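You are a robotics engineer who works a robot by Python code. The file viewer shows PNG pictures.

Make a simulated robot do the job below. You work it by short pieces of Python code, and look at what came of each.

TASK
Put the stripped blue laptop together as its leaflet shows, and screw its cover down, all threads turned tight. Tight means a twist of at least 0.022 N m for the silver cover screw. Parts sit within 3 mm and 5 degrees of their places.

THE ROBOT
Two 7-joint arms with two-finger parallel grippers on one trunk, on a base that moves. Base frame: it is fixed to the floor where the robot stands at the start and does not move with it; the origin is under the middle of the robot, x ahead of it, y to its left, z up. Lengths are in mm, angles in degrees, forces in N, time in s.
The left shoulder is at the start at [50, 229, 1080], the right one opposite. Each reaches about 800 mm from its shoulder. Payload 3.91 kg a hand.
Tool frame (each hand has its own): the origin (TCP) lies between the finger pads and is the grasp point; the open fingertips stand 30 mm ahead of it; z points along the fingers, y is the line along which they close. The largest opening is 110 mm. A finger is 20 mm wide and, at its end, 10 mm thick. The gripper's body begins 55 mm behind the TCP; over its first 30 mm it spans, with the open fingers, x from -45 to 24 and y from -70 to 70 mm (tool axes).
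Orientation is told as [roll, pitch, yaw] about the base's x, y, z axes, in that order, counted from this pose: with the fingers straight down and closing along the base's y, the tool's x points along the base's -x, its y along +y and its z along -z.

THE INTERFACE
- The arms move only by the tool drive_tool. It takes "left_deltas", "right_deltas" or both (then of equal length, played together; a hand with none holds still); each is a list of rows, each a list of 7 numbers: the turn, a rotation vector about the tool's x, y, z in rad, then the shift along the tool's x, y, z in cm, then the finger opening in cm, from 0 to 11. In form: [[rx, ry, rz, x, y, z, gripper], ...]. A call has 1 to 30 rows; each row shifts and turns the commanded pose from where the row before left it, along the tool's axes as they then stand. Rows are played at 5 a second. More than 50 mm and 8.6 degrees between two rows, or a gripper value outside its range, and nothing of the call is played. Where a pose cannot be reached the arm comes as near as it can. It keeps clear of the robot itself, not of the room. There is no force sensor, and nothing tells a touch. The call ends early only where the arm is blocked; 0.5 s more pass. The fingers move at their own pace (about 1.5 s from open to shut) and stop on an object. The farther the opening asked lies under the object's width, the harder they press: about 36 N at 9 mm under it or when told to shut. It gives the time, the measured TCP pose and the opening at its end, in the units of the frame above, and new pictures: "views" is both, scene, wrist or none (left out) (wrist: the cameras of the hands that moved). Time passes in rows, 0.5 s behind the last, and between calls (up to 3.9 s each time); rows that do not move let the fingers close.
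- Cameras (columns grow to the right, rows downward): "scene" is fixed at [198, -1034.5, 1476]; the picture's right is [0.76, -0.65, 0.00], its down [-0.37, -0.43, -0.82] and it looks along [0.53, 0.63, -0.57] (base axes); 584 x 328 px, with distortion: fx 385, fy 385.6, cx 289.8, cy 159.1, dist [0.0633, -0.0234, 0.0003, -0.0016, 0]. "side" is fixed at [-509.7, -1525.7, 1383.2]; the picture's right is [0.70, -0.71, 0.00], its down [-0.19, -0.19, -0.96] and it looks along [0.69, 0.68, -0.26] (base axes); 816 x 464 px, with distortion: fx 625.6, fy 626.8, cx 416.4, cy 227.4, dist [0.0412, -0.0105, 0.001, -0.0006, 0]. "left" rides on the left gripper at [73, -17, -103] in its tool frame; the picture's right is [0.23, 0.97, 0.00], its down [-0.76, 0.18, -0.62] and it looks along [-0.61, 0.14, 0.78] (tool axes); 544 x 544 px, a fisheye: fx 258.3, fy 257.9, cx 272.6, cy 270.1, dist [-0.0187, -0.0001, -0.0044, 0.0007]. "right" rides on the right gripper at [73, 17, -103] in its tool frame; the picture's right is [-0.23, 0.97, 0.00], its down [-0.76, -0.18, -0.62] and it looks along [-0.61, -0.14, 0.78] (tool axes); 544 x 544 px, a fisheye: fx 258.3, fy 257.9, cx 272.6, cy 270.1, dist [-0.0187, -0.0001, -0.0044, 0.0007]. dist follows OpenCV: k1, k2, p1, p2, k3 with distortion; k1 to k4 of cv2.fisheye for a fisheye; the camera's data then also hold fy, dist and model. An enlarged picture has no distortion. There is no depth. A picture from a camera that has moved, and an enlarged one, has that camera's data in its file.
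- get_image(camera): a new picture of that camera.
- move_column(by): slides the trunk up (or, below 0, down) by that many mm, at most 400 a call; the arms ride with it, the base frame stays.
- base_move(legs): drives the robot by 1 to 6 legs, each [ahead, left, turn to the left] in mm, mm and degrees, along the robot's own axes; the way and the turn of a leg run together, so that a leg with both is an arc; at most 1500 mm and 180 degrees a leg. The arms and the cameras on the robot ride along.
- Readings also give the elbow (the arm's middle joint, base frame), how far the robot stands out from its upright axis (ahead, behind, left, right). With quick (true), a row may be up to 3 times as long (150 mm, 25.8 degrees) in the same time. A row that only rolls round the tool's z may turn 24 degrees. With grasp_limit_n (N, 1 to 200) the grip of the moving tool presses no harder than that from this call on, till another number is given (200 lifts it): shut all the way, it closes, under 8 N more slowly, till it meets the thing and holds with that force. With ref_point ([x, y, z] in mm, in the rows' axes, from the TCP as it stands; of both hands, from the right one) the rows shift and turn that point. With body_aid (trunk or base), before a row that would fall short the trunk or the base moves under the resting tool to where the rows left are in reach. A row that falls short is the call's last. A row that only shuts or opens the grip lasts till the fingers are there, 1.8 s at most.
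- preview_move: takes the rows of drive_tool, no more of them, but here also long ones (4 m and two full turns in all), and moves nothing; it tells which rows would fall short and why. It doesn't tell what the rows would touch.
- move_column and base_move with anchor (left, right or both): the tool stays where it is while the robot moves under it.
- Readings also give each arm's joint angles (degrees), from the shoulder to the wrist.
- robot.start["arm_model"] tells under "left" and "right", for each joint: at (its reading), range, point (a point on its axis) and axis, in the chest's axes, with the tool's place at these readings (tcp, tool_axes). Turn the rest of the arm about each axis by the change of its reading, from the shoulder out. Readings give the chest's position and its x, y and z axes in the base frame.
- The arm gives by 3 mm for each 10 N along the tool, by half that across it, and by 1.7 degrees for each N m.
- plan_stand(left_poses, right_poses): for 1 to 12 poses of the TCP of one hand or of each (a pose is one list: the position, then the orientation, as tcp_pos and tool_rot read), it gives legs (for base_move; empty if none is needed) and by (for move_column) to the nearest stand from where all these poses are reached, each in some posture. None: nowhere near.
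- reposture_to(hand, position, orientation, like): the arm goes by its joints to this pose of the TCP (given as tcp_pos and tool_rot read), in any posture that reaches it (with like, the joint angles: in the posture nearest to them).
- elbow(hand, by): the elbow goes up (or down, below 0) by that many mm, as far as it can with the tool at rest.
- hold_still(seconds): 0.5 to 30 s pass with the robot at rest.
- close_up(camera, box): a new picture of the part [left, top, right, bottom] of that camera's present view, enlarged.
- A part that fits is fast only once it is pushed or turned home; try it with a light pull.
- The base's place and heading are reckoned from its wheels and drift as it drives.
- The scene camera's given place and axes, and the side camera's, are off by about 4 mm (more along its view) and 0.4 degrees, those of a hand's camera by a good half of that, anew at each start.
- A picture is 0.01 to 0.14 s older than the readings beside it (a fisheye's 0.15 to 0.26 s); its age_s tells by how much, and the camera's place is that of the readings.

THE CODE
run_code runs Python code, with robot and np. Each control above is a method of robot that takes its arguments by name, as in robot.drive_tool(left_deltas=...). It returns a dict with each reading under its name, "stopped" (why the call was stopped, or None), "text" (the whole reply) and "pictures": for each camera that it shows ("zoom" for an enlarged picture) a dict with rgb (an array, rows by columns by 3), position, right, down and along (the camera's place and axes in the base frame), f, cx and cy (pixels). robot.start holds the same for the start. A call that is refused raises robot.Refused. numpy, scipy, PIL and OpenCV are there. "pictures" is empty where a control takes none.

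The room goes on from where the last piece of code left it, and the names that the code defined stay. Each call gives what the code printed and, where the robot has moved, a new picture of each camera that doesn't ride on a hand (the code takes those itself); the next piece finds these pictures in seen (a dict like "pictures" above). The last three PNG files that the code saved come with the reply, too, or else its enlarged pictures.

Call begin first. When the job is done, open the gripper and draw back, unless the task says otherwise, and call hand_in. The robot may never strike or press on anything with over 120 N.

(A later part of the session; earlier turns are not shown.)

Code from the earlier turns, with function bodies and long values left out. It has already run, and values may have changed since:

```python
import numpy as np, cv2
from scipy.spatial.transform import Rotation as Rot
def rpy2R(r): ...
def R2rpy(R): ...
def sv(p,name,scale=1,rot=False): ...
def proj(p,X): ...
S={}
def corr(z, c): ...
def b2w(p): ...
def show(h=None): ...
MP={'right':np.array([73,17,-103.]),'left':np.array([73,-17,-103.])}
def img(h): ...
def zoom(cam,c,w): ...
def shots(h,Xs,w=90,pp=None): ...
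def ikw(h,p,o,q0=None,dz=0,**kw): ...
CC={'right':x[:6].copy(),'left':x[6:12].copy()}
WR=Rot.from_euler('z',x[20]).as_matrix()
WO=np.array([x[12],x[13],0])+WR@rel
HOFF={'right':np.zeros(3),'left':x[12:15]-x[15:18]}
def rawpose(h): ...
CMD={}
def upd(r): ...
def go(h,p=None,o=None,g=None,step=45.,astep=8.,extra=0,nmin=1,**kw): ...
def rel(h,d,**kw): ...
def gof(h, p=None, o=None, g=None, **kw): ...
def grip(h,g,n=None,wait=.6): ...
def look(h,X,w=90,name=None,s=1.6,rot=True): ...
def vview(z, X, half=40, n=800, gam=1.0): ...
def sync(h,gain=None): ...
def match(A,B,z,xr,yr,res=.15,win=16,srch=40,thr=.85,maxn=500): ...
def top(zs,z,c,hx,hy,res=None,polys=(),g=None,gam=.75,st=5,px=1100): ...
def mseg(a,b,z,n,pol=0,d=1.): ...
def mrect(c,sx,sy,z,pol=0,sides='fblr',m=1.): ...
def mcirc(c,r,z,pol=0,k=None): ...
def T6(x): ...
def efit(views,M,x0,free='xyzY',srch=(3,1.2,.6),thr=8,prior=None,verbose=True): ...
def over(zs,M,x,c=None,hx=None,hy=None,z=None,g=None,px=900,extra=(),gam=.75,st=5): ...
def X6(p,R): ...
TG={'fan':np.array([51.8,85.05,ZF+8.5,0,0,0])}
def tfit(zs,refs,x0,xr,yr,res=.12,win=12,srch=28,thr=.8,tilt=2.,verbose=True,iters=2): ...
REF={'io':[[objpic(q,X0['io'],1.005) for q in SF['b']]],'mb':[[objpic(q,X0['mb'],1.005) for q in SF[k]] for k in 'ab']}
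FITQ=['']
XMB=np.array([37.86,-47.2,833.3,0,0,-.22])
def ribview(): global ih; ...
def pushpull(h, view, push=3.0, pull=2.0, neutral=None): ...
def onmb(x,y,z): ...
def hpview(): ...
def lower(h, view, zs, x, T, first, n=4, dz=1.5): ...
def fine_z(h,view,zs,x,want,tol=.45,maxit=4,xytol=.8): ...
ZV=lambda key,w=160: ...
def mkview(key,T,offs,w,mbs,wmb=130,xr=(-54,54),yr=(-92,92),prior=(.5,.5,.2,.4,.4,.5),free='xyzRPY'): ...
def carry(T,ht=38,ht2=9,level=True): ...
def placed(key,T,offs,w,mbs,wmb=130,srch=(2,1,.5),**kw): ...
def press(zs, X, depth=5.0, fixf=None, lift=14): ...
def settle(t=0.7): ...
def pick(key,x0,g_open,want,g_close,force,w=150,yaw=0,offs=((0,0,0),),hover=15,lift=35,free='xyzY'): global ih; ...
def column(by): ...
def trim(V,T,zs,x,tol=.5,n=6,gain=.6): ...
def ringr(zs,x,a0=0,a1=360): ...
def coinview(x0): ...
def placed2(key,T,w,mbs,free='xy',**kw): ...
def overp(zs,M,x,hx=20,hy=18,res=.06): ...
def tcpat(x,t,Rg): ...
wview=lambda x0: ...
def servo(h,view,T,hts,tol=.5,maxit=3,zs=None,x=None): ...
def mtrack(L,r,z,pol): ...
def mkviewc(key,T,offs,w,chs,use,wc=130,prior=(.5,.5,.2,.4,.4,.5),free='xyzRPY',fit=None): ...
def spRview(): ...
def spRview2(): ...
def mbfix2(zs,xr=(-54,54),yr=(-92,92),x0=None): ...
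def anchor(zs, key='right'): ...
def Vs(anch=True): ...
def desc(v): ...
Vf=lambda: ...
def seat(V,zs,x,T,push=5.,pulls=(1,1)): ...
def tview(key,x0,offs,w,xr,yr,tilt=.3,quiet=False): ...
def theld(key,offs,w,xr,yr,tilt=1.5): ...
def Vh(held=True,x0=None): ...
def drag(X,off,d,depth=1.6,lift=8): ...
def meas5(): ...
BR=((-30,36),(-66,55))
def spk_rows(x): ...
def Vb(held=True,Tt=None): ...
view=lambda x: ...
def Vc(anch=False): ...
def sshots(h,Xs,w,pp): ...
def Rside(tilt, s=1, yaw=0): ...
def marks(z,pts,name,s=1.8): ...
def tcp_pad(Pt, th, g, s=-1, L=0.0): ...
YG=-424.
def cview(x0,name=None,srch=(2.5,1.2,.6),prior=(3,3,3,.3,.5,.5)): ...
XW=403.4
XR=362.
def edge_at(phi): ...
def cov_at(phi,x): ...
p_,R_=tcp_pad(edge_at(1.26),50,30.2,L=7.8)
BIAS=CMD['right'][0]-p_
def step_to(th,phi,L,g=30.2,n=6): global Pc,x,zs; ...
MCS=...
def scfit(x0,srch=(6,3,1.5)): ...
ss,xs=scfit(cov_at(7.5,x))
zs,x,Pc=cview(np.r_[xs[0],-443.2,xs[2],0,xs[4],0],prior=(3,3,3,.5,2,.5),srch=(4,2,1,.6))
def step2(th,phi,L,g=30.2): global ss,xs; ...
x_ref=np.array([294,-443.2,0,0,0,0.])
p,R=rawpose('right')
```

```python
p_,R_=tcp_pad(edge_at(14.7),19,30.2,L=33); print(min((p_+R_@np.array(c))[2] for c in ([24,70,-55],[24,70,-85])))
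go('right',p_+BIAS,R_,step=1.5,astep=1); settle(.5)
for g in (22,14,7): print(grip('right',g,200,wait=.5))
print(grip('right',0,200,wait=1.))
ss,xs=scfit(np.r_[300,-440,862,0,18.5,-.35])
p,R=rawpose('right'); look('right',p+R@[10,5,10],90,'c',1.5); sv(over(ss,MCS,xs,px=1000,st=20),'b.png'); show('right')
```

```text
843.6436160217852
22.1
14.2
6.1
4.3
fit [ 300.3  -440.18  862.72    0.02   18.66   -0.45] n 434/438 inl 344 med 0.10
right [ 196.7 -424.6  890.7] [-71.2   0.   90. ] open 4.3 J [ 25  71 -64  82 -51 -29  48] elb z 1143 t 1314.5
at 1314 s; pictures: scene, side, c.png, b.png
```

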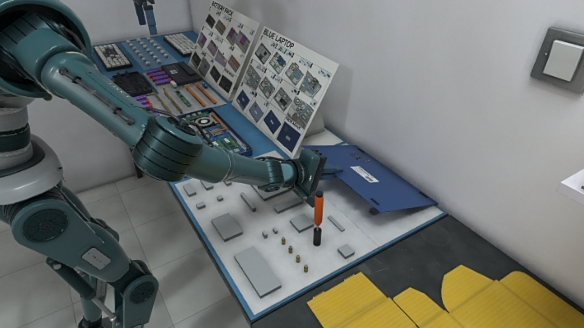

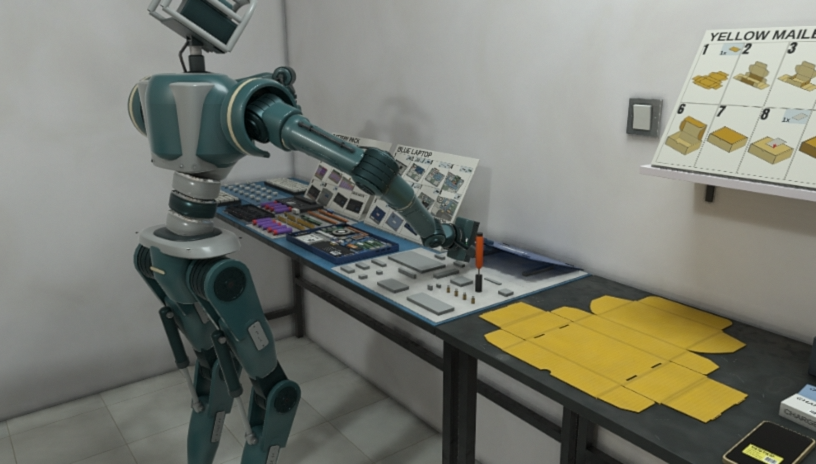

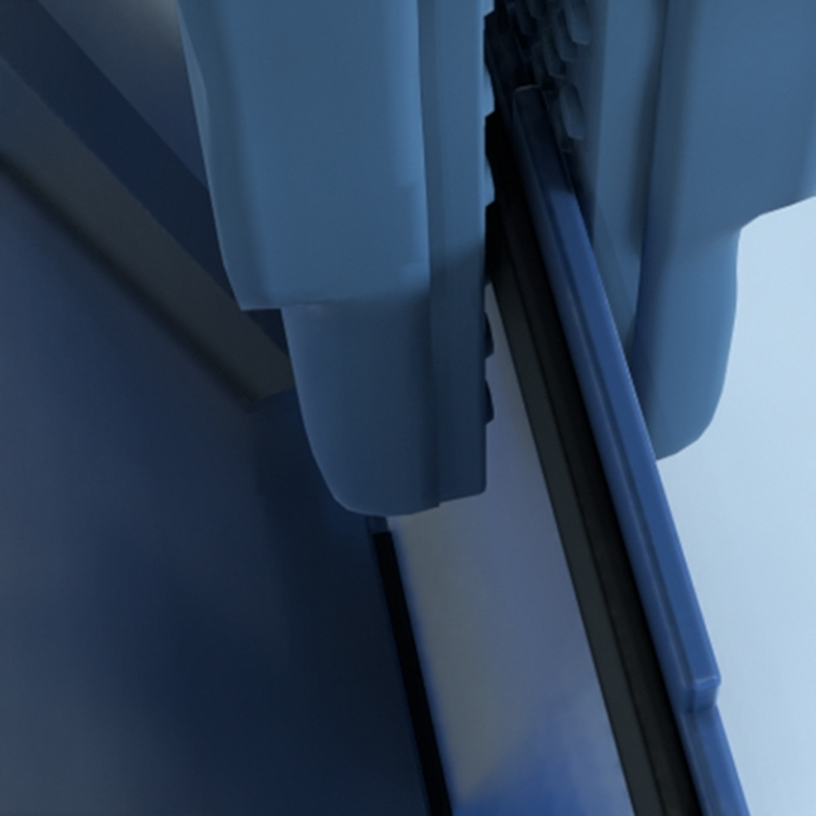

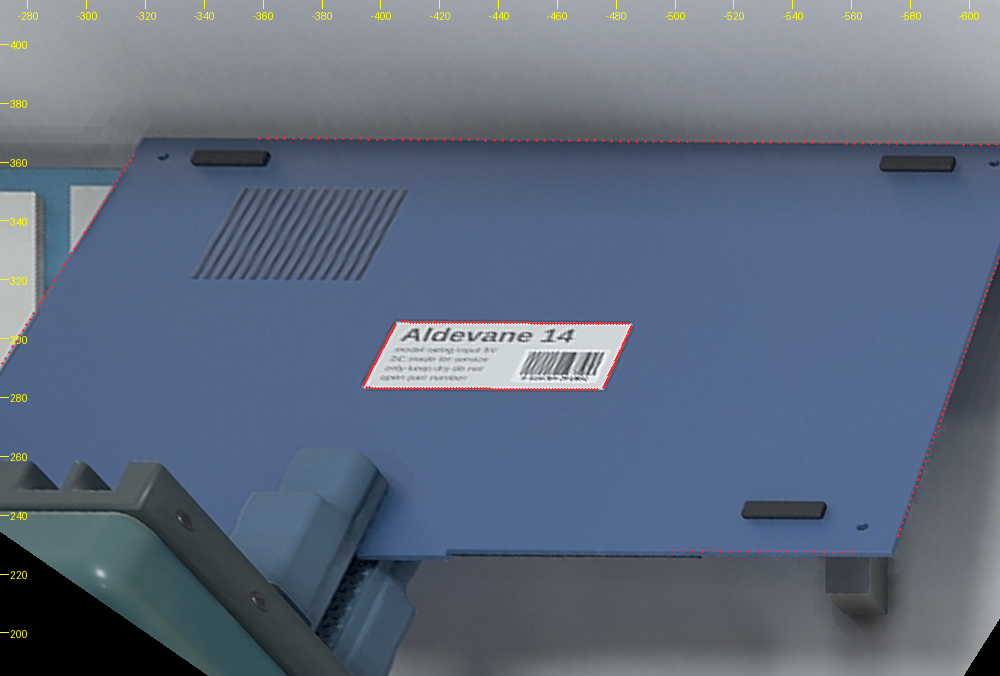

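```python
rel('right',[-1,0,10],step=1.2); settle(.8)
ss,xs=scfit(xs+[-1,0,8,0,1,0],srch=(8,3,1.5))
rel('right',[-1,0,15],step=2); settle(.8)
ss,xs=scfit(xs+[-1,0,13,0,1,0],srch=(8,3,1.5)); show('right')
p,R=rawpose('right'); look('right',p+R@[10,5,10],90,'c',1.5); sv(over(ss,MCS,xs,px=1000,st=20),'b.png')
```

```text
fit [ 298.88 -439.75  870.63   -0.01   19.39   -0.51] n 432/438 inl 317 med 0.14
fit [ 298.82 -440.14  885.2    -0.04   19.46   -0.58] n 436/438 inl 299 med 0.14
right [ 194.4 -424.8  915.3] [-71.    0.2  90. ] open 4.3 J [ 26  75 -64  86 -45 -29  43] elb z 1160 t 1320.1
at 1320 s; pictures: scene, side, c.png, b.png
```

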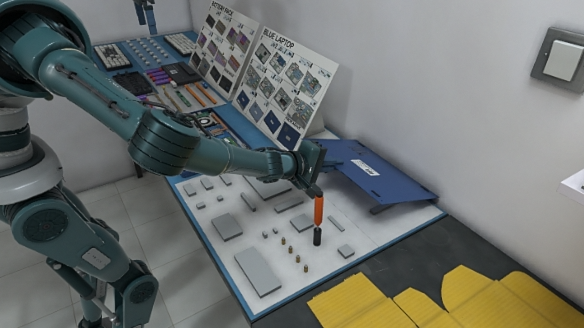

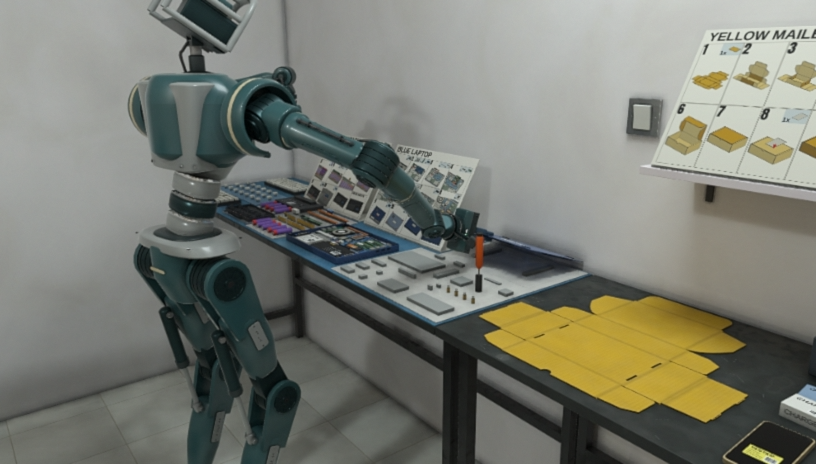

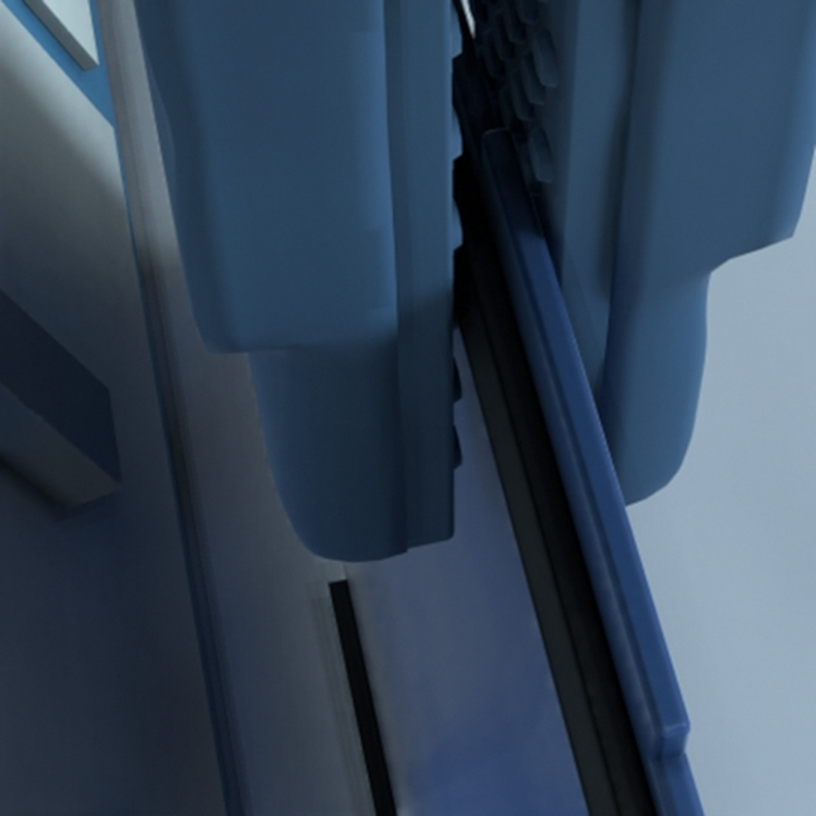

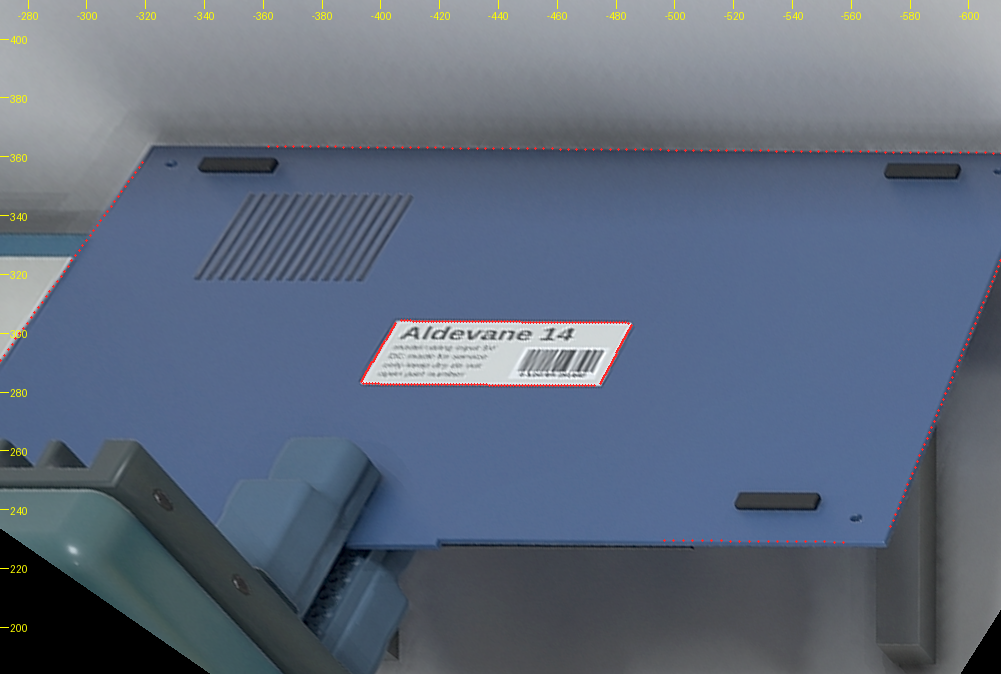

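```python
rel('right',[-20,0,15],step=4)
go('right',[165,-428,1060],Rside(12,-1),step=9,astep=1); settle(.8); sync('right'); show('right')
p,R=rawpose('right'); Rc=Rot.from_euler('y',12.4,degrees=True).as_matrix()
ss,xs=scfit(np.r_[p+Rc@[110.5,-18,2.3]+[0,2,3],0,12.4,-.5],srch=(8,3,1.5))
print({k:S[k] for k in S if 'base' in k or 'stands' in k or 'out' in k})
print(list(S))
def ik_at(h,p,R,basexy,q0,dz=0):
    d=np.r_[np.array(basexy)-b2w(S['chest position'])[:2],0]
    q,e,el=ikw(h,np.array(p,float)-d,R,q0=q0,dz=dz); return np.round(q),round(e,1),np.round(b2w(el)+d)
for bxy in [(-650,120),(-700,200),(-660,220)]:
    print(bxy)
    q0=S['right_joint angles']
    for p_,th in [((-110,19,1060),12),((-105,19,892),12),((-115,19,905),48),((-125,19,872),48)]:
        r_=ik_at('right',p_,Rside(th,-1),bxy,q0); q0=r_[0]; print('  ',r_)
    print('  L',ik_at('left',(-60,170,990),rpy2R([0,-30,-25]),bxy,S['left_joint angles']))
```

```text
right [ 164.  -427.2 1060.8] [-78.2   0.1  90.2] open 4.3 J [ 27  96 -59 109 -36 -34  42] elb z 1261 t 1326.5
fit [ 270.   -444.47 1042.86    0.33   12.46   -0.1 ] n 438/438 inl 318 med 0.12
{'stands out': [515.0, 295.0, 500.0, 602.0], "left joints allow a turn about the tool's z of": [30.0, -310.0], 'left hand out of reach, approached as far as the arm can': 'row 1 (row 1: joint 7 at its end (1 is at the shoulder); short by 1.0 mm and 8.0 degrees)', 'right hand out of reach, approached as far as the arm can': 'row 1 (row 1: joint 1, 2 at its end (1 is at the shoulder); short by 24.0 mm and 1.0 degrees)', "right joints allow a turn about the tool's z of": [130.0, -270.0]}
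['stopped', 'time', 'left_tcp_pos', 'left_tool_rot', 'left_opening', 'left_joint angles', 'left_elbow', 'right_tcp_pos', 'right_tool_rot', 'right_opening', 'right_joint angles', 'right_elbow', 'trunk travel left (down, up)', 'robot x, y, heading', 'stands out', 'chest position', 'chest axes', 'arm_model', "left joints allow a turn about the tool's z of", 'left hand out of reach, approached as far as the arm can', 'right hand out of reach, approached as far as the arm can', "right joints allow a turn about the tool's z of"]
(-650, 120)
   (array([ 26.,  43., -49., 126., -25., -78., -18.]), np.float64(0.0), array([-389., -260., 1038.]))
   (array([ 20.,  39., -62., 101., -45., -66.,   8.]), np.float64(0.0), array([-412., -245., 1011.]))
   (array([ 30.,  42., -54., 110.,   9., -77., -20.]), np.float64(0.0), array([-376., -250., 1040.]))
   (array([ 28.,  42., -57., 108.,   5., -74., -17.]), np.float64(0.0), array([-384., -250., 1034.]))
  L (array([  70.,    2.,  -75.,   65., -126.,   66., -157.]), np.float64(0.0), array([-367.,  413., 1142.]))
(-700, 200)
   (array([ 31.,  60., -51., 121., -16., -65.,  -6.]), np.float64(0.0), array([-443., -243., 1108.]))
   (array([ 23.,  49., -60.,  96., -43., -55.,  16.]), np.float64(0.0), array([-455., -204., 1047.]))
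   (array([ 35.,  54., -56., 104.,  20., -63., -23.]), np.float64(0.0), array([-424., -217., 1090.]))
   (array([ 32.,  53., -58., 101.,  15., -60., -19.]), np.float64(0.0), array([-430., -214., 1080.]))
  L (array([  79.,  -19.,  -90.,   32., -106.,   53., -164.]), np.float64(10.1), array([-403.,  383., 1192.]))
(-660, 220)
   (array([ 25.,  68., -50., 129., -19., -67.,  -1.]), np.float64(0.0), array([-428., -249., 1131.]))
   (array([ 17.,  54., -59., 103., -46., -58.,  19.]), np.float64(0.0), array([-438., -210., 1059.]))
   (array([ 30.,  61., -57., 112.,  18., -62., -17.]), np.float64(0.0), array([-407., -225., 1107.]))
   (array([ 28.,  60., -59., 110.,  12., -60., -14.]), np.float64(0.0), array([-412., -222., 1097.]))
  L (array([  79.,  -16.,  -90.,   44., -113.,   57., -153.]), np.float64(0.0), array([-362.,  417., 1187.]))
at 1327 s; pictures: scene, side, 3150_zoom.png, 3151_zoom.png, 3152_zoom.png
```

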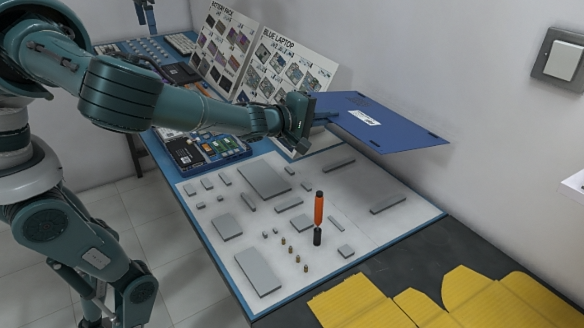

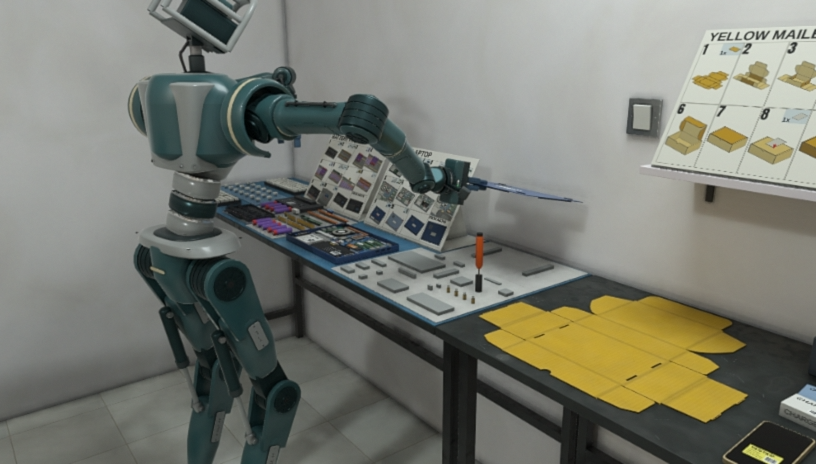

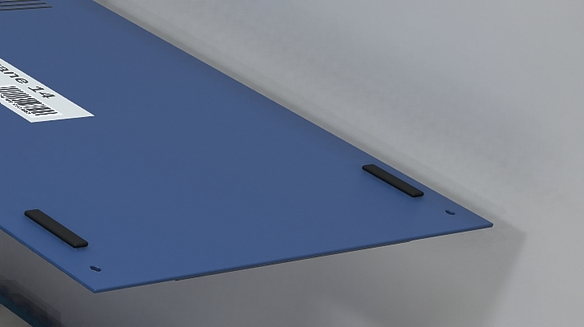

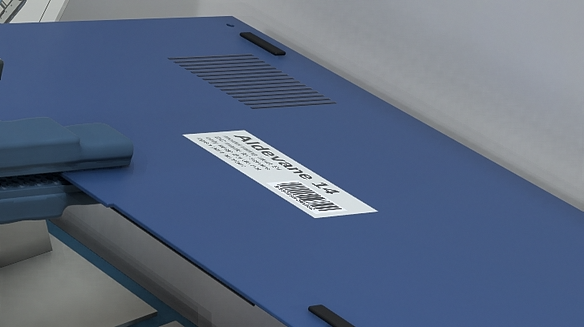

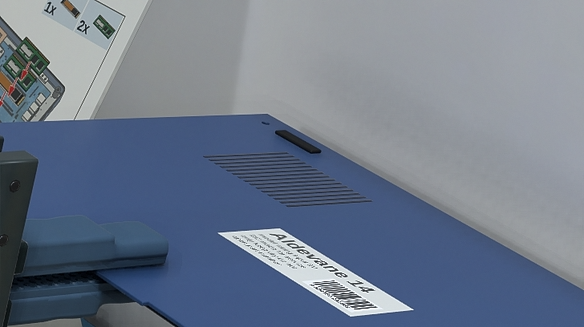

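```python
WR0=WR.copy(); WO0=WO.copy()
def picW(z,cam):
    q=corr(z,CC[cam]) if cam in CC else dict(z)
    Rw,Ow=(WR,WO) if cam in MP else (WR0,WO0)
    q['position']=(np.array(q['position'])+HOFF.get(cam,0)-Ow)@Rw
    for k in('right','down','along'): q[k]=np.array(q[k])@Rw
    q['cam']=cam
    return q
def base_w(legs):
    # legs: shifts in W (mm), no turning
    hd=np.radians(S['robot x, y, heading'][2]); Rh=np.array([[np.cos(hd),-np.sin(hd)],[np.sin(hd),np.cos(hd)]])
    L_=[[*(Rh.T@(WR[:2,:2]@np.array(d,float))),0] for d in legs]; print(np.round(L_))
    upd(robot.base_move(legs=[[float(v) for v in l] for l in L_])); settle(1.)
    for h in('left','right'): sync(h,1)
    print(S['robot x, y, heading'],b2w(S['chest position']))
print(S['robot x, y, heading'])
rel('right',[-62,0,0],step=10); settle(.5)
base_w([(-213,0)]); show()
```

```text
[224.3, -30.1, 5.4]
[[-207.   50.    0.]]
[11.7, 0.9, 5.2] [-642.86  -25.94 1243.6 ]
left [-235.2  276.3 1129.7] [-0.3 -0.4  0. ] open 109.9 J [  90   44  -76  100  -88  104 -137] elb z 1245 t 1331.6
right [-114.6 -431.8 1061.4] [-78.3   0.2  90. ] open 4.3 J [ 25 105 -68 120 -45 -43  53] elb z 1307 t 1331.6
at 1332 s; pictures: scene, side
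```

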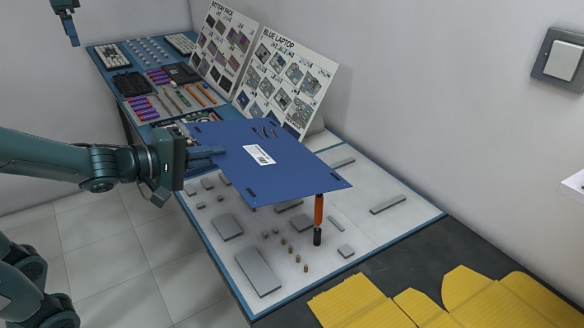

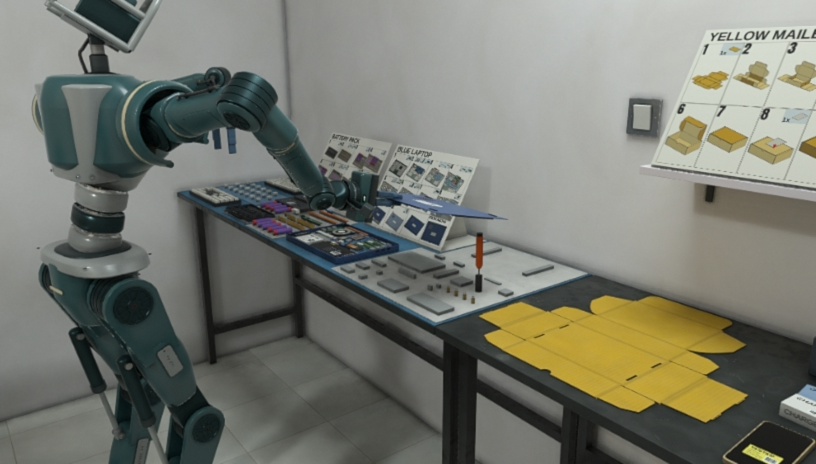

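```python
base_w([(0,105)])
gof('left',[-50,170,1010],[0,-25,-15],step=30,astep=5); show()
pp=img('left'); sv(pp,'a.png',1.5,True)
zl=[q for q in sshots('left',[[20,0,833],[30,-110,833],[60,60,833],[-60,75,837],[-60,-60,837]],90,pp) if q is not None]
xm=tfit(zl[:3],REF['mb'],XMB,(-54,54),(-92,92),res=.2,tilt=.15,iters=2,srch=40)
xh_=tfit(zl[3:4],REF['hdd'],TG['hdd'],(-28,28),(-28,40),res=.2,tilt=.15,srch=40); xb_=tfit(zl[4:],REF['bat'],TG['bat'],*BR,res=.2,tilt=.15,srch=40)
print(xm-XMB,xh_-TG['hdd'],xb_-TG['bat'])
```

```text
[[ 24. 102.   0.]]
[27.7, 105.7, 5.3] [-642.484   78.556 1243.6  ]
left [ -49.1  170.3 1010.2] [  0.  -25.1 -14.7] open 109.9 J [  79    5  -84   65 -115   68 -146] elb z 1190 t 1338.2
right [-113.8 -326.3 1059. ] [-78.3   0.2  90.1] open 4.3 J [ 25 105 -68 120 -45 -43  53] elb z 1307 t 1338.2
tfit [ 39.   -47.81 833.22   0.02  -0.28  -0.13] n 108 inl 46 med 0.26
tfit [-63.36  75.23 836.84  -0.03  -0.07   0.05] n 144 inl 144 med 0.02
tfit: few 0
Traceback (most recent call last):
  File "code188", line 7, in <module>
    print(xm-XMB,xh_-TG['hdd'],xb_-TG['bat'])
                               ~~~^~~~~~~~~~
TypeError: unsupported operand type(s) for -: 'NoneType' and 'float'
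at 1338 s; pictures: scene, side, a.png
```

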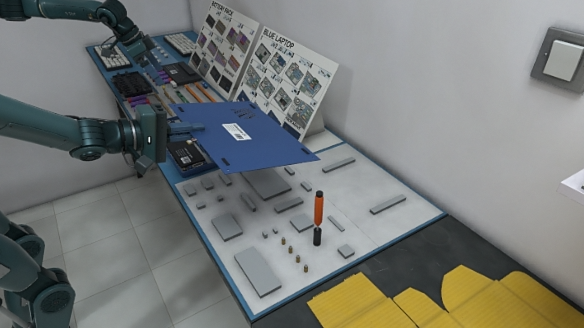

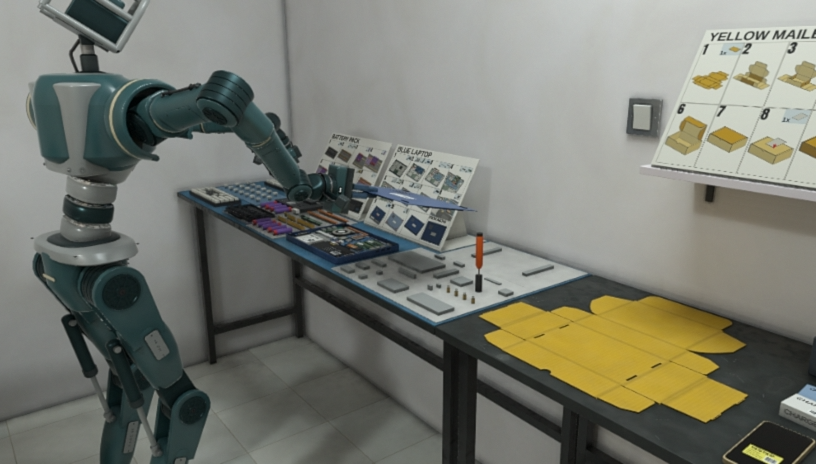

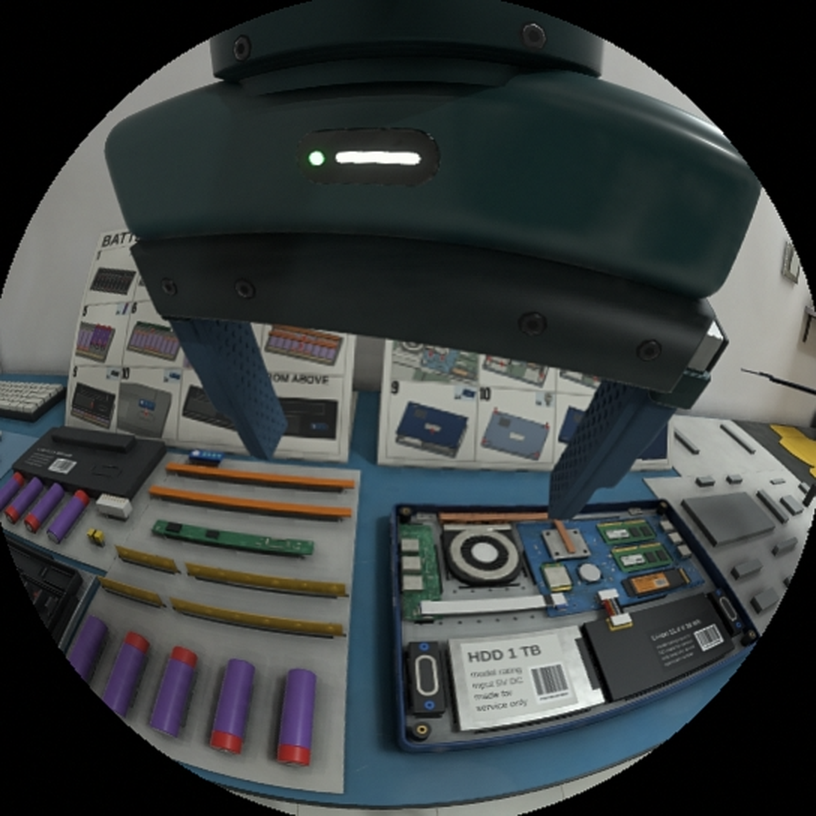

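```python
ZR=842.9
BSS=[(97.9,148.8),(97.9,-147.2),(-98.1,148.8),(-98.1,-147.2)]
MBOSS=np.vstack([mcirc(b,2.7,ZR,-1,24) for b in BSS])
def bossfix(zs,x0=np.zeros(6),prior=(4,4,4,.3,.3,.5),extra=None,srch=(2,1,.5)):
    M=MBOSS.copy() if extra is None else np.vstack([MBOSS,extra]); M[:,2]-=ZR
    x=efit(zs,M,x0+np.r_[0,0,ZR,0,0,0],'xyzRPY',srch,thr=6,prior=prior); return x
def refix0(zs,xs,xt):
    p,R=T6(xs);pt,Rt=T6(xt);dR=Rt@R.T; out=[]
    for q in zs:
        t=dict(q); t['position']=pt+dR@(q['position']-p)
        for k in('right','down','along'): t[k]=dR@q[k]
        out.append(t)
    return out
XCH=np.r_[0,0,ZR,0,0,0.]
EX=np.vstack([mrect((-64.1+.15,75.4+6.07),60.1,71.95,837,0,'fblr',2)])
pp=img('left'); zl=[q for q in sshots('left',[[*b,ZR] for b in BSS]+[[-64,80,837]],62,pp) if q is not None]; print(len(zl))
xL=bossfix(zl,np.r_[.8,-.3,0,0,0,0],extra=EX)
sv(np.hstack([top(refix0(zl,xL,XCH),ZR,b,14,14,px=300) for b in BSS]),'a.png')
# the cover hides part of the shell from the scene camera: move it up and left a little later; first try
pp=img('side'); zd=[zoom('side',proj(pp,[*b,ZR]),80) for b in BSS]
sv(np.hstack([top(zd,ZR,b,14,14,px=300) for b in BSS]),'b.png')
print([k for k in seen])
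```

```text
4
fit [  0.7   -0.09 842.97   0.01  -0.1    0.  ] n 312/342 inl 291 med 0.02
['scene', 'side']
at 1338 s; pictures: a.png, b.png
```

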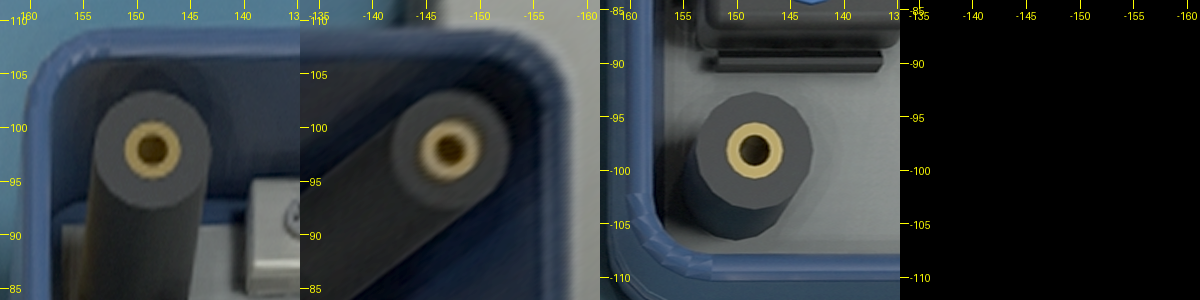

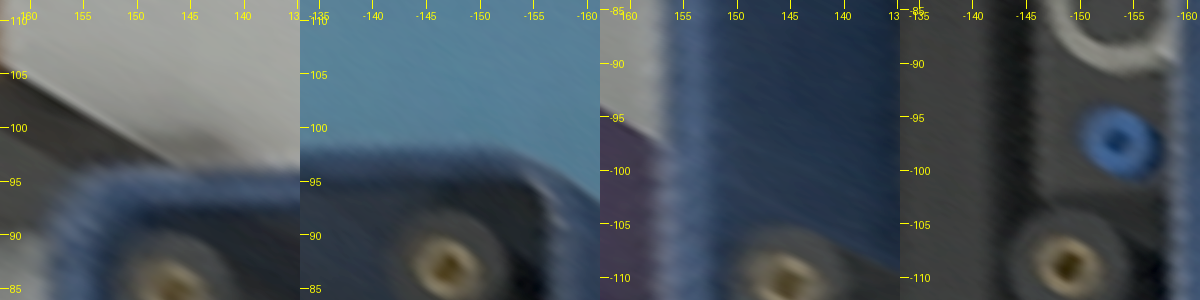

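```python
pp=img('left'); 
def cam6(q): return X6(q['position'],np.array([q['right'],q['down'],q['along']]).T)
PCAL=cam6(refix0([pp],xL,XCH)[0])
SPTS=[[-10,255,826],[-100,240,826],[70,250,826]]
LREF=refix0(shots('left',SPTS,90,pp),cam6(pp),PCAL)
MCL=np.vstack([mrect((-12.03,-5.18),35.15,80.05,0.05,-1,'fblr',1)]+[mcirc((sx*97.8,147.7),1.85,0,1,20) for sx in(-1,1)]*2+
   [mrect((c_,122.1),6.6,25.7,1.6,1,'b',1.5) for c_ in(93.9,)][:0]+
   [mseg((109.6,-60),(109.6,150),0,(1,0),0,3),mseg((-109.4,50),(-109.4,155),-1.6,(-1,0),0,3)])
def lview(x0,srch=(2.5,1.2,.6),prior=(3,3,3,.5,1,.5),static=True,M=None):
    pp=img('left'); p,R=T6(x0); ppc=refix0([pp],cam6(pp),PCAL)[0]
    Xs=[p+R@np.array(o,float) for o in[(-98,135,0),(98,135,0),(-12,-5,0),(-105,75,0),(105,30,0)]]
    zs=[zoom('left',proj(ppc,X),75) for X in Xs]+([zoom('left',proj(ppc,X),90) for X in SPTS] if static else [])
    zs=refix0(zs,cam6(pp),PCAL); sh=None
    if static:
        a,b=match(LREF,zs[5:],826,(-130,100),(205,300),.2,14,14,.8,200); sh=np.median(b-a,0); 
        for q in zs: q['position']=q['position']-sh
    x=efit(zs[:5],MCL if M is None else M,x0,'xyzRPY',srch,prior=prior,verbose=False); p,R=T6(x)
    print('cov',np.round(x,2),FITQ[0],'| back rib foot',np.round(p+R@[106.65,0,-4.6],2),'tab',np.round(p+R@[-112.5,0,-1.8],2),'shift',None if sh is None else np.round(sh[:2],2))
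    return zs,x
def cov_pred():
    p,R=CMD['right']; th=-np.degrees(np.arcsin(R[2,2])); Rc=R@Rside(0,-1).T@Rot.from_euler('y',.45,degrees=True).as_matrix()
    return X6(p+Rc@CIH,Rc)
CIH=np.array([109.,-18.3,2.3])
rel('right',[0,80,0],step=15); gof('right',[-112,-200,925],step=15)
go('right',[-108,19,925],step=14); gof('right',[-108,19,912],step=4); show('right')
zs,x=lview(cov_pred(),srch=(5,2.5,1.2,.6)); print(np.round(cov_pred(),2))
sv(img('left'),'a.png',1.5,True); sv(over(zs[:5],MCL,x,px=1100,st=20),'b.png'); sv(img('right'),'c.png',1.5,True)
```

```text
right [-107.    19.2  911.4] [-78.3   0.2  90.1] open 4.3 J [ 28  36 -70 103 -42 -74   6] elb z 1014 t 1350.9
cov [ -1.99   0.94 890.94   0.27  12.86   0.09] n 367/407 inl 346 med 0.06 | back rib foot [100.96   1.11 862.72] tab [-112.07    0.78  914.22] shift [-0.03 -0.05]
[ -0.8    0.68 891.22  -0.05  12.29   0.08]
at 1351 s; pictures: scene, side, a.png, b.png, c.png
```

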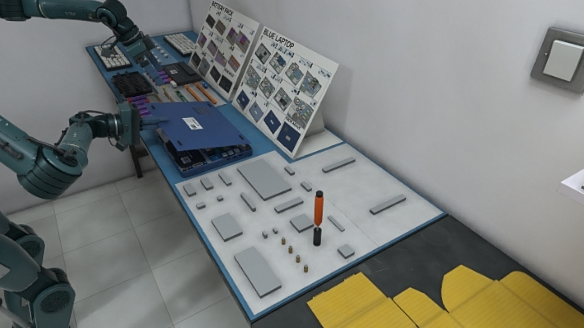

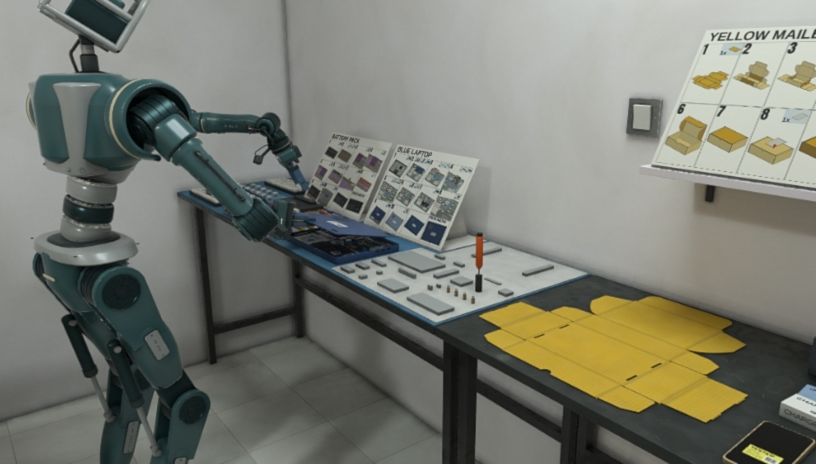

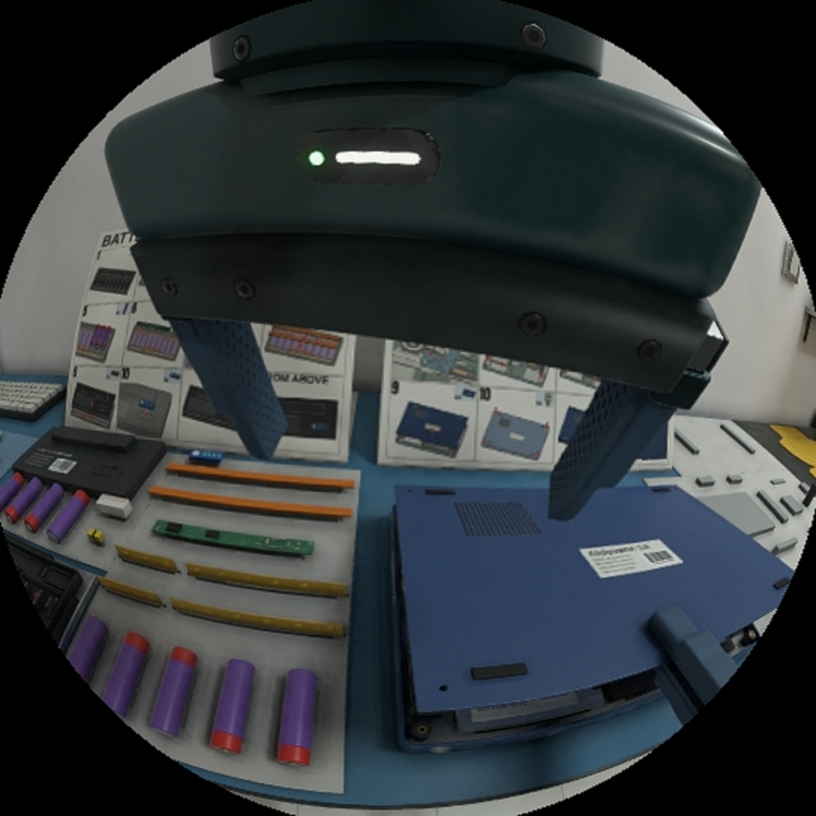

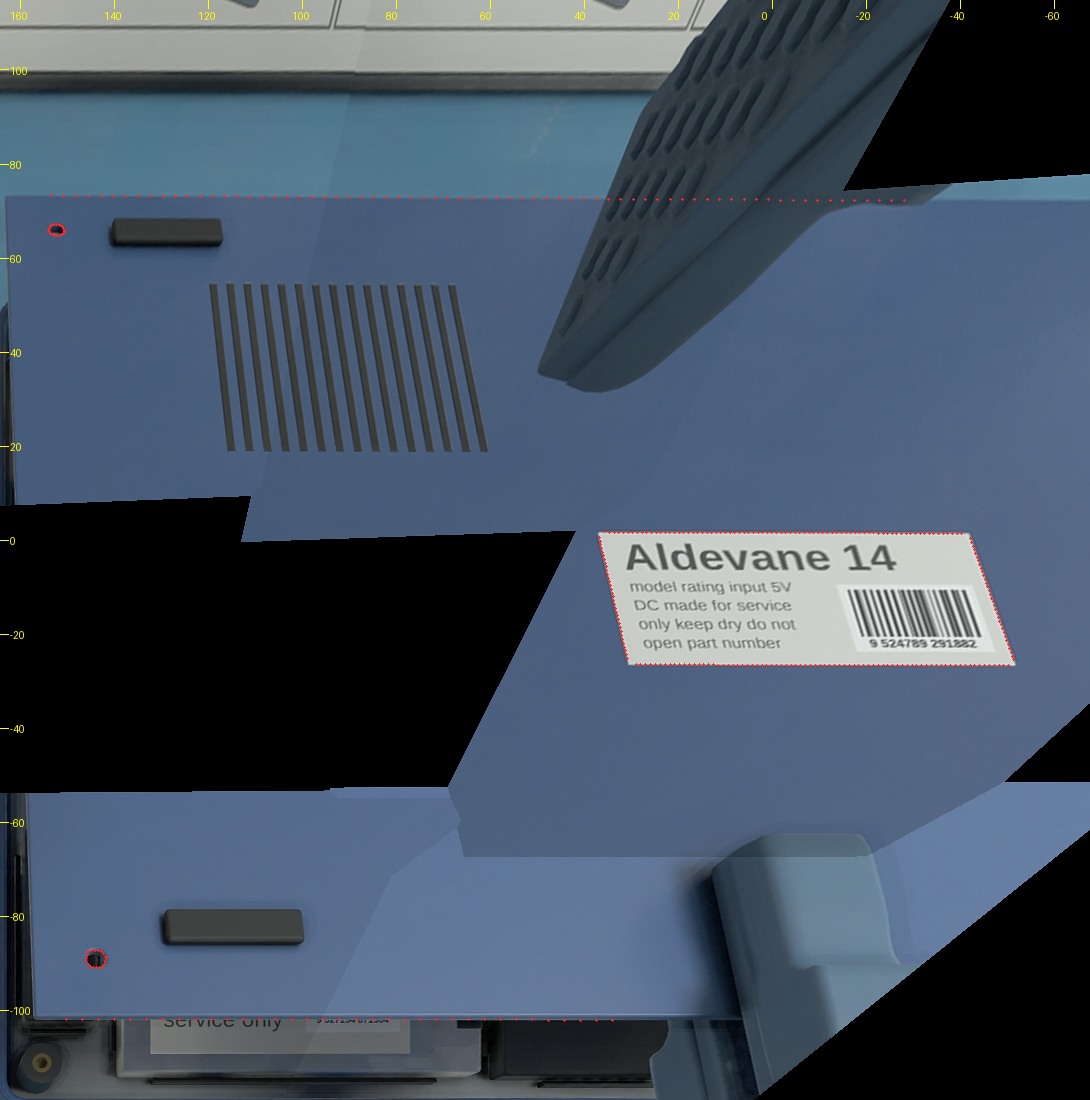

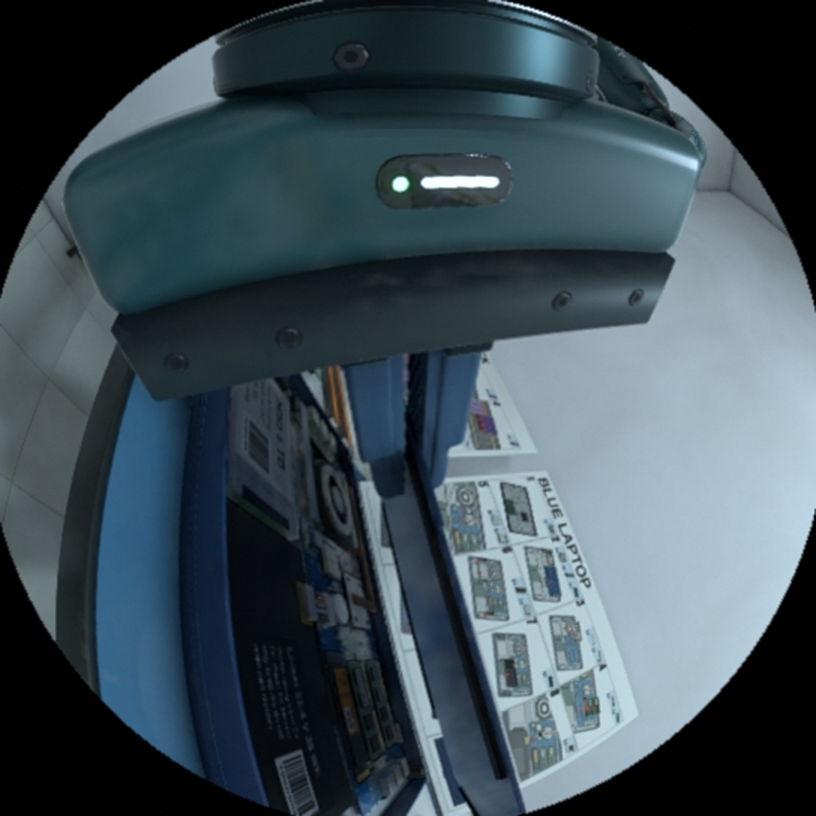

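```python
def foot(x): p,R=T6(x); return p+R@[106.65,0,-4.6]
FT=np.array([105.0,0.8,840.85])
d=FT+[0,0,5]-foot(x); rel('right',d,step=3); settle(.6); zs,x=lview(x+np.r_[d,0,0,0])
for i in range(3):
    e=foot(x)-FT
    if abs(e[0])<.6 and abs(e[1])<.5: break
    rel('right',[-.6*e[0],-.6*e[1],0]); settle(.6); zs,x=lview(x)
dz=FT[2]-foot(x)[2]-.6; rel('right',[0,0,dz],step=1); settle(.6); zs,x=lview(x+[0,0,dz,0,0,0])
pp=img('right'); z_=zoom('right',proj(pp,[106,-100,843]),60); sv(vview(z_,[106,-100,843],30,1000,.5),'a.png')
look('scene',[90,-155,845],40,'b',1.7)
```

```text
cov [  1.69   1.32 874.05   0.26  12.88   0.06] n 368/407 inl 360 med 0.06 | back rib foot [104.63   1.44 845.79] tab [-108.38    1.21  897.37] shift [-0.02 -0.1 ]
cov [  1.47   0.46 874.03   0.24  12.88   0.06] n 368/407 inl 350 med 0.05 | back rib foot [104.41   0.59 845.77] tab [-108.61    0.35  897.34] shift [-0.03 -0.06]
cov [  1.69   0.49 869.83   0.26  12.86   0.08] n 368/407 inl 347 med 0.05 | back rib foot [104.64   0.66 841.61] tab [-108.39    0.35  893.11] shift [-0.   -0.06]
at 1356 s; pictures: scene, side, a.png, b.png
```

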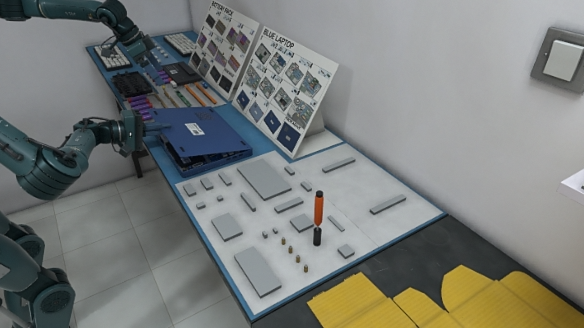

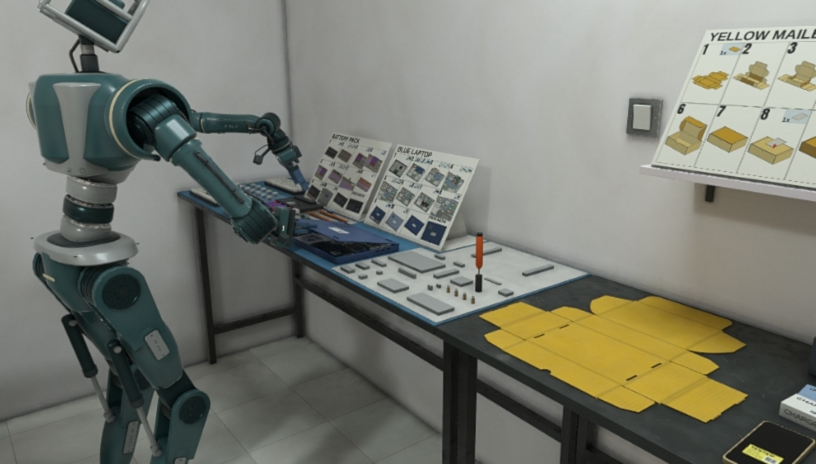

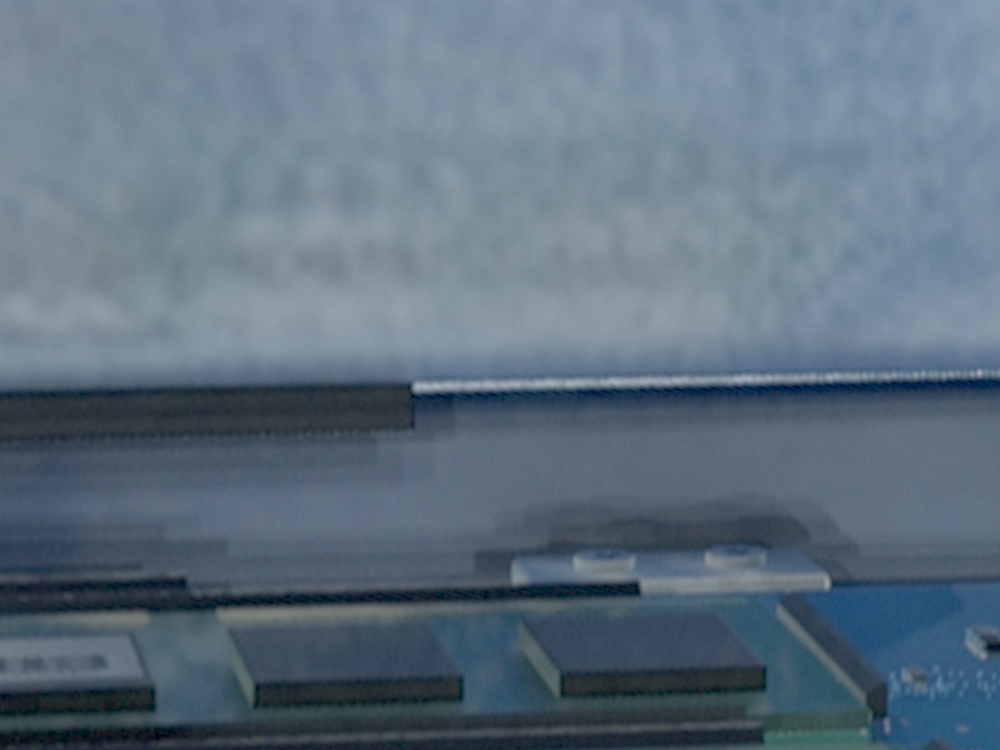

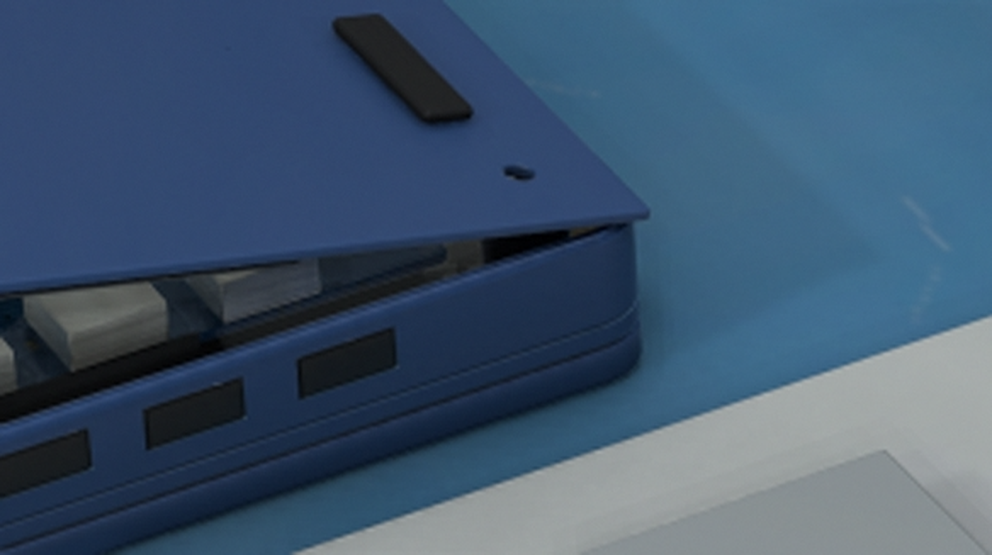

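```python
rel('right',[0.3,0,-1.3],step=1); settle(.6); zs,x=lview(x+[0,0,-1,0,0,0])
PIV=np.array([108.5,0,842.9])
def edge2(phi): f=np.radians(phi); return np.array([PIV[0]-222.1*np.cos(f),19.,PIV[2]+222.1*np.sin(f)])
def pose2(th,phi,L,g):
    a=np.radians(th-phi); lift=max(0,2.8*np.cos(a)-6.85*np.sin(a))   # the rib rests on the pad at small angles
    p,R=tcp_pad(edge2(phi),th,g,L=L); return p+R[:,1]*lift,R
def cov2(phi,x):
    R=Rot.from_euler('y',phi,degrees=True).as_matrix(); e=edge2(phi); e[1]=x[1]; return np.r_[e-R@[-112.5,0,-1.8],0,phi,x[5]]
p_,R_=pose2(11.9,x[4],32.5,4.6); B2=CMD['right'][0]-p_; print('bias',B2,np.round(R2rpy(CMD['right'][1]),2))
phi0=x[4]
for g in (9,15,22,30,38,44):
    p_,R_=pose2(11.9,phi0,32.5,g+.3); 
    go('right',p_+B2,None,g=g,nmin=1); settle(.5)
zs,x=lview(x)
for th,phi in ((24,12),(36,11),(48,10)):
    p_,R_=pose2(th,phi,32.5,44.3); go('right',p_+B2,R_,step=2,astep=1.5); settle(.6); zs,x=lview(cov2(phi,x))
sv(img('left'),'a.png',1.5,True); show('right')
```

```text
cov [  2.33   0.23 868.49   0.1   12.35   0.01] n 362/407 inl 346 med 0.05 | back rib foot [105.53   0.26 841.19] tab [-107.95    0.22  890.78] shift [-0.02 -0.08]
bias [ 2.28  -0.874 -0.748] [-78.16   0.05  90.09]
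cov [  2.01  -0.1  868.61   0.04  12.48  -0.02] n 356/407 inl 337 med 0.05 | back rib foot [105.15  -0.13 841.08] tab [-108.22   -0.06  891.15] shift [-0.02 -0.1 ]
cov [  2.82  -0.11 867.65   0.05  12.01   0.05] n 337/407 inl 320 med 0.06 | back rib foot [106.18  -0.02 840.96] tab [-107.59   -0.2   889.31] shift [-0.03 -0.12]
cov [  2.43  -0.27 865.9    0.05  11.09   0.02] n 346/407 inl 328 med 0.05 | back rib foot [106.2   -0.23 840.88] tab [-108.32   -0.32  885.77] shift [-0.02 -0.08]
cov [  2.11  -0.78 863.87   0.08  10.09   0.06] n 383/407 inl 351 med 0.06 | back rib foot [106.3   -0.67 840.65] tab [-108.97   -0.88  881.82] shift [-0.01 -0.2 ]
right [-89.4  18.2 893.7] [-42.4  -0.1  90.2] open 44.5 J [ 37  36 -62 102   9 -76 -17] elb z 1041 t 1373.4
at 1373 s; pictures: scene, side, a.png
```

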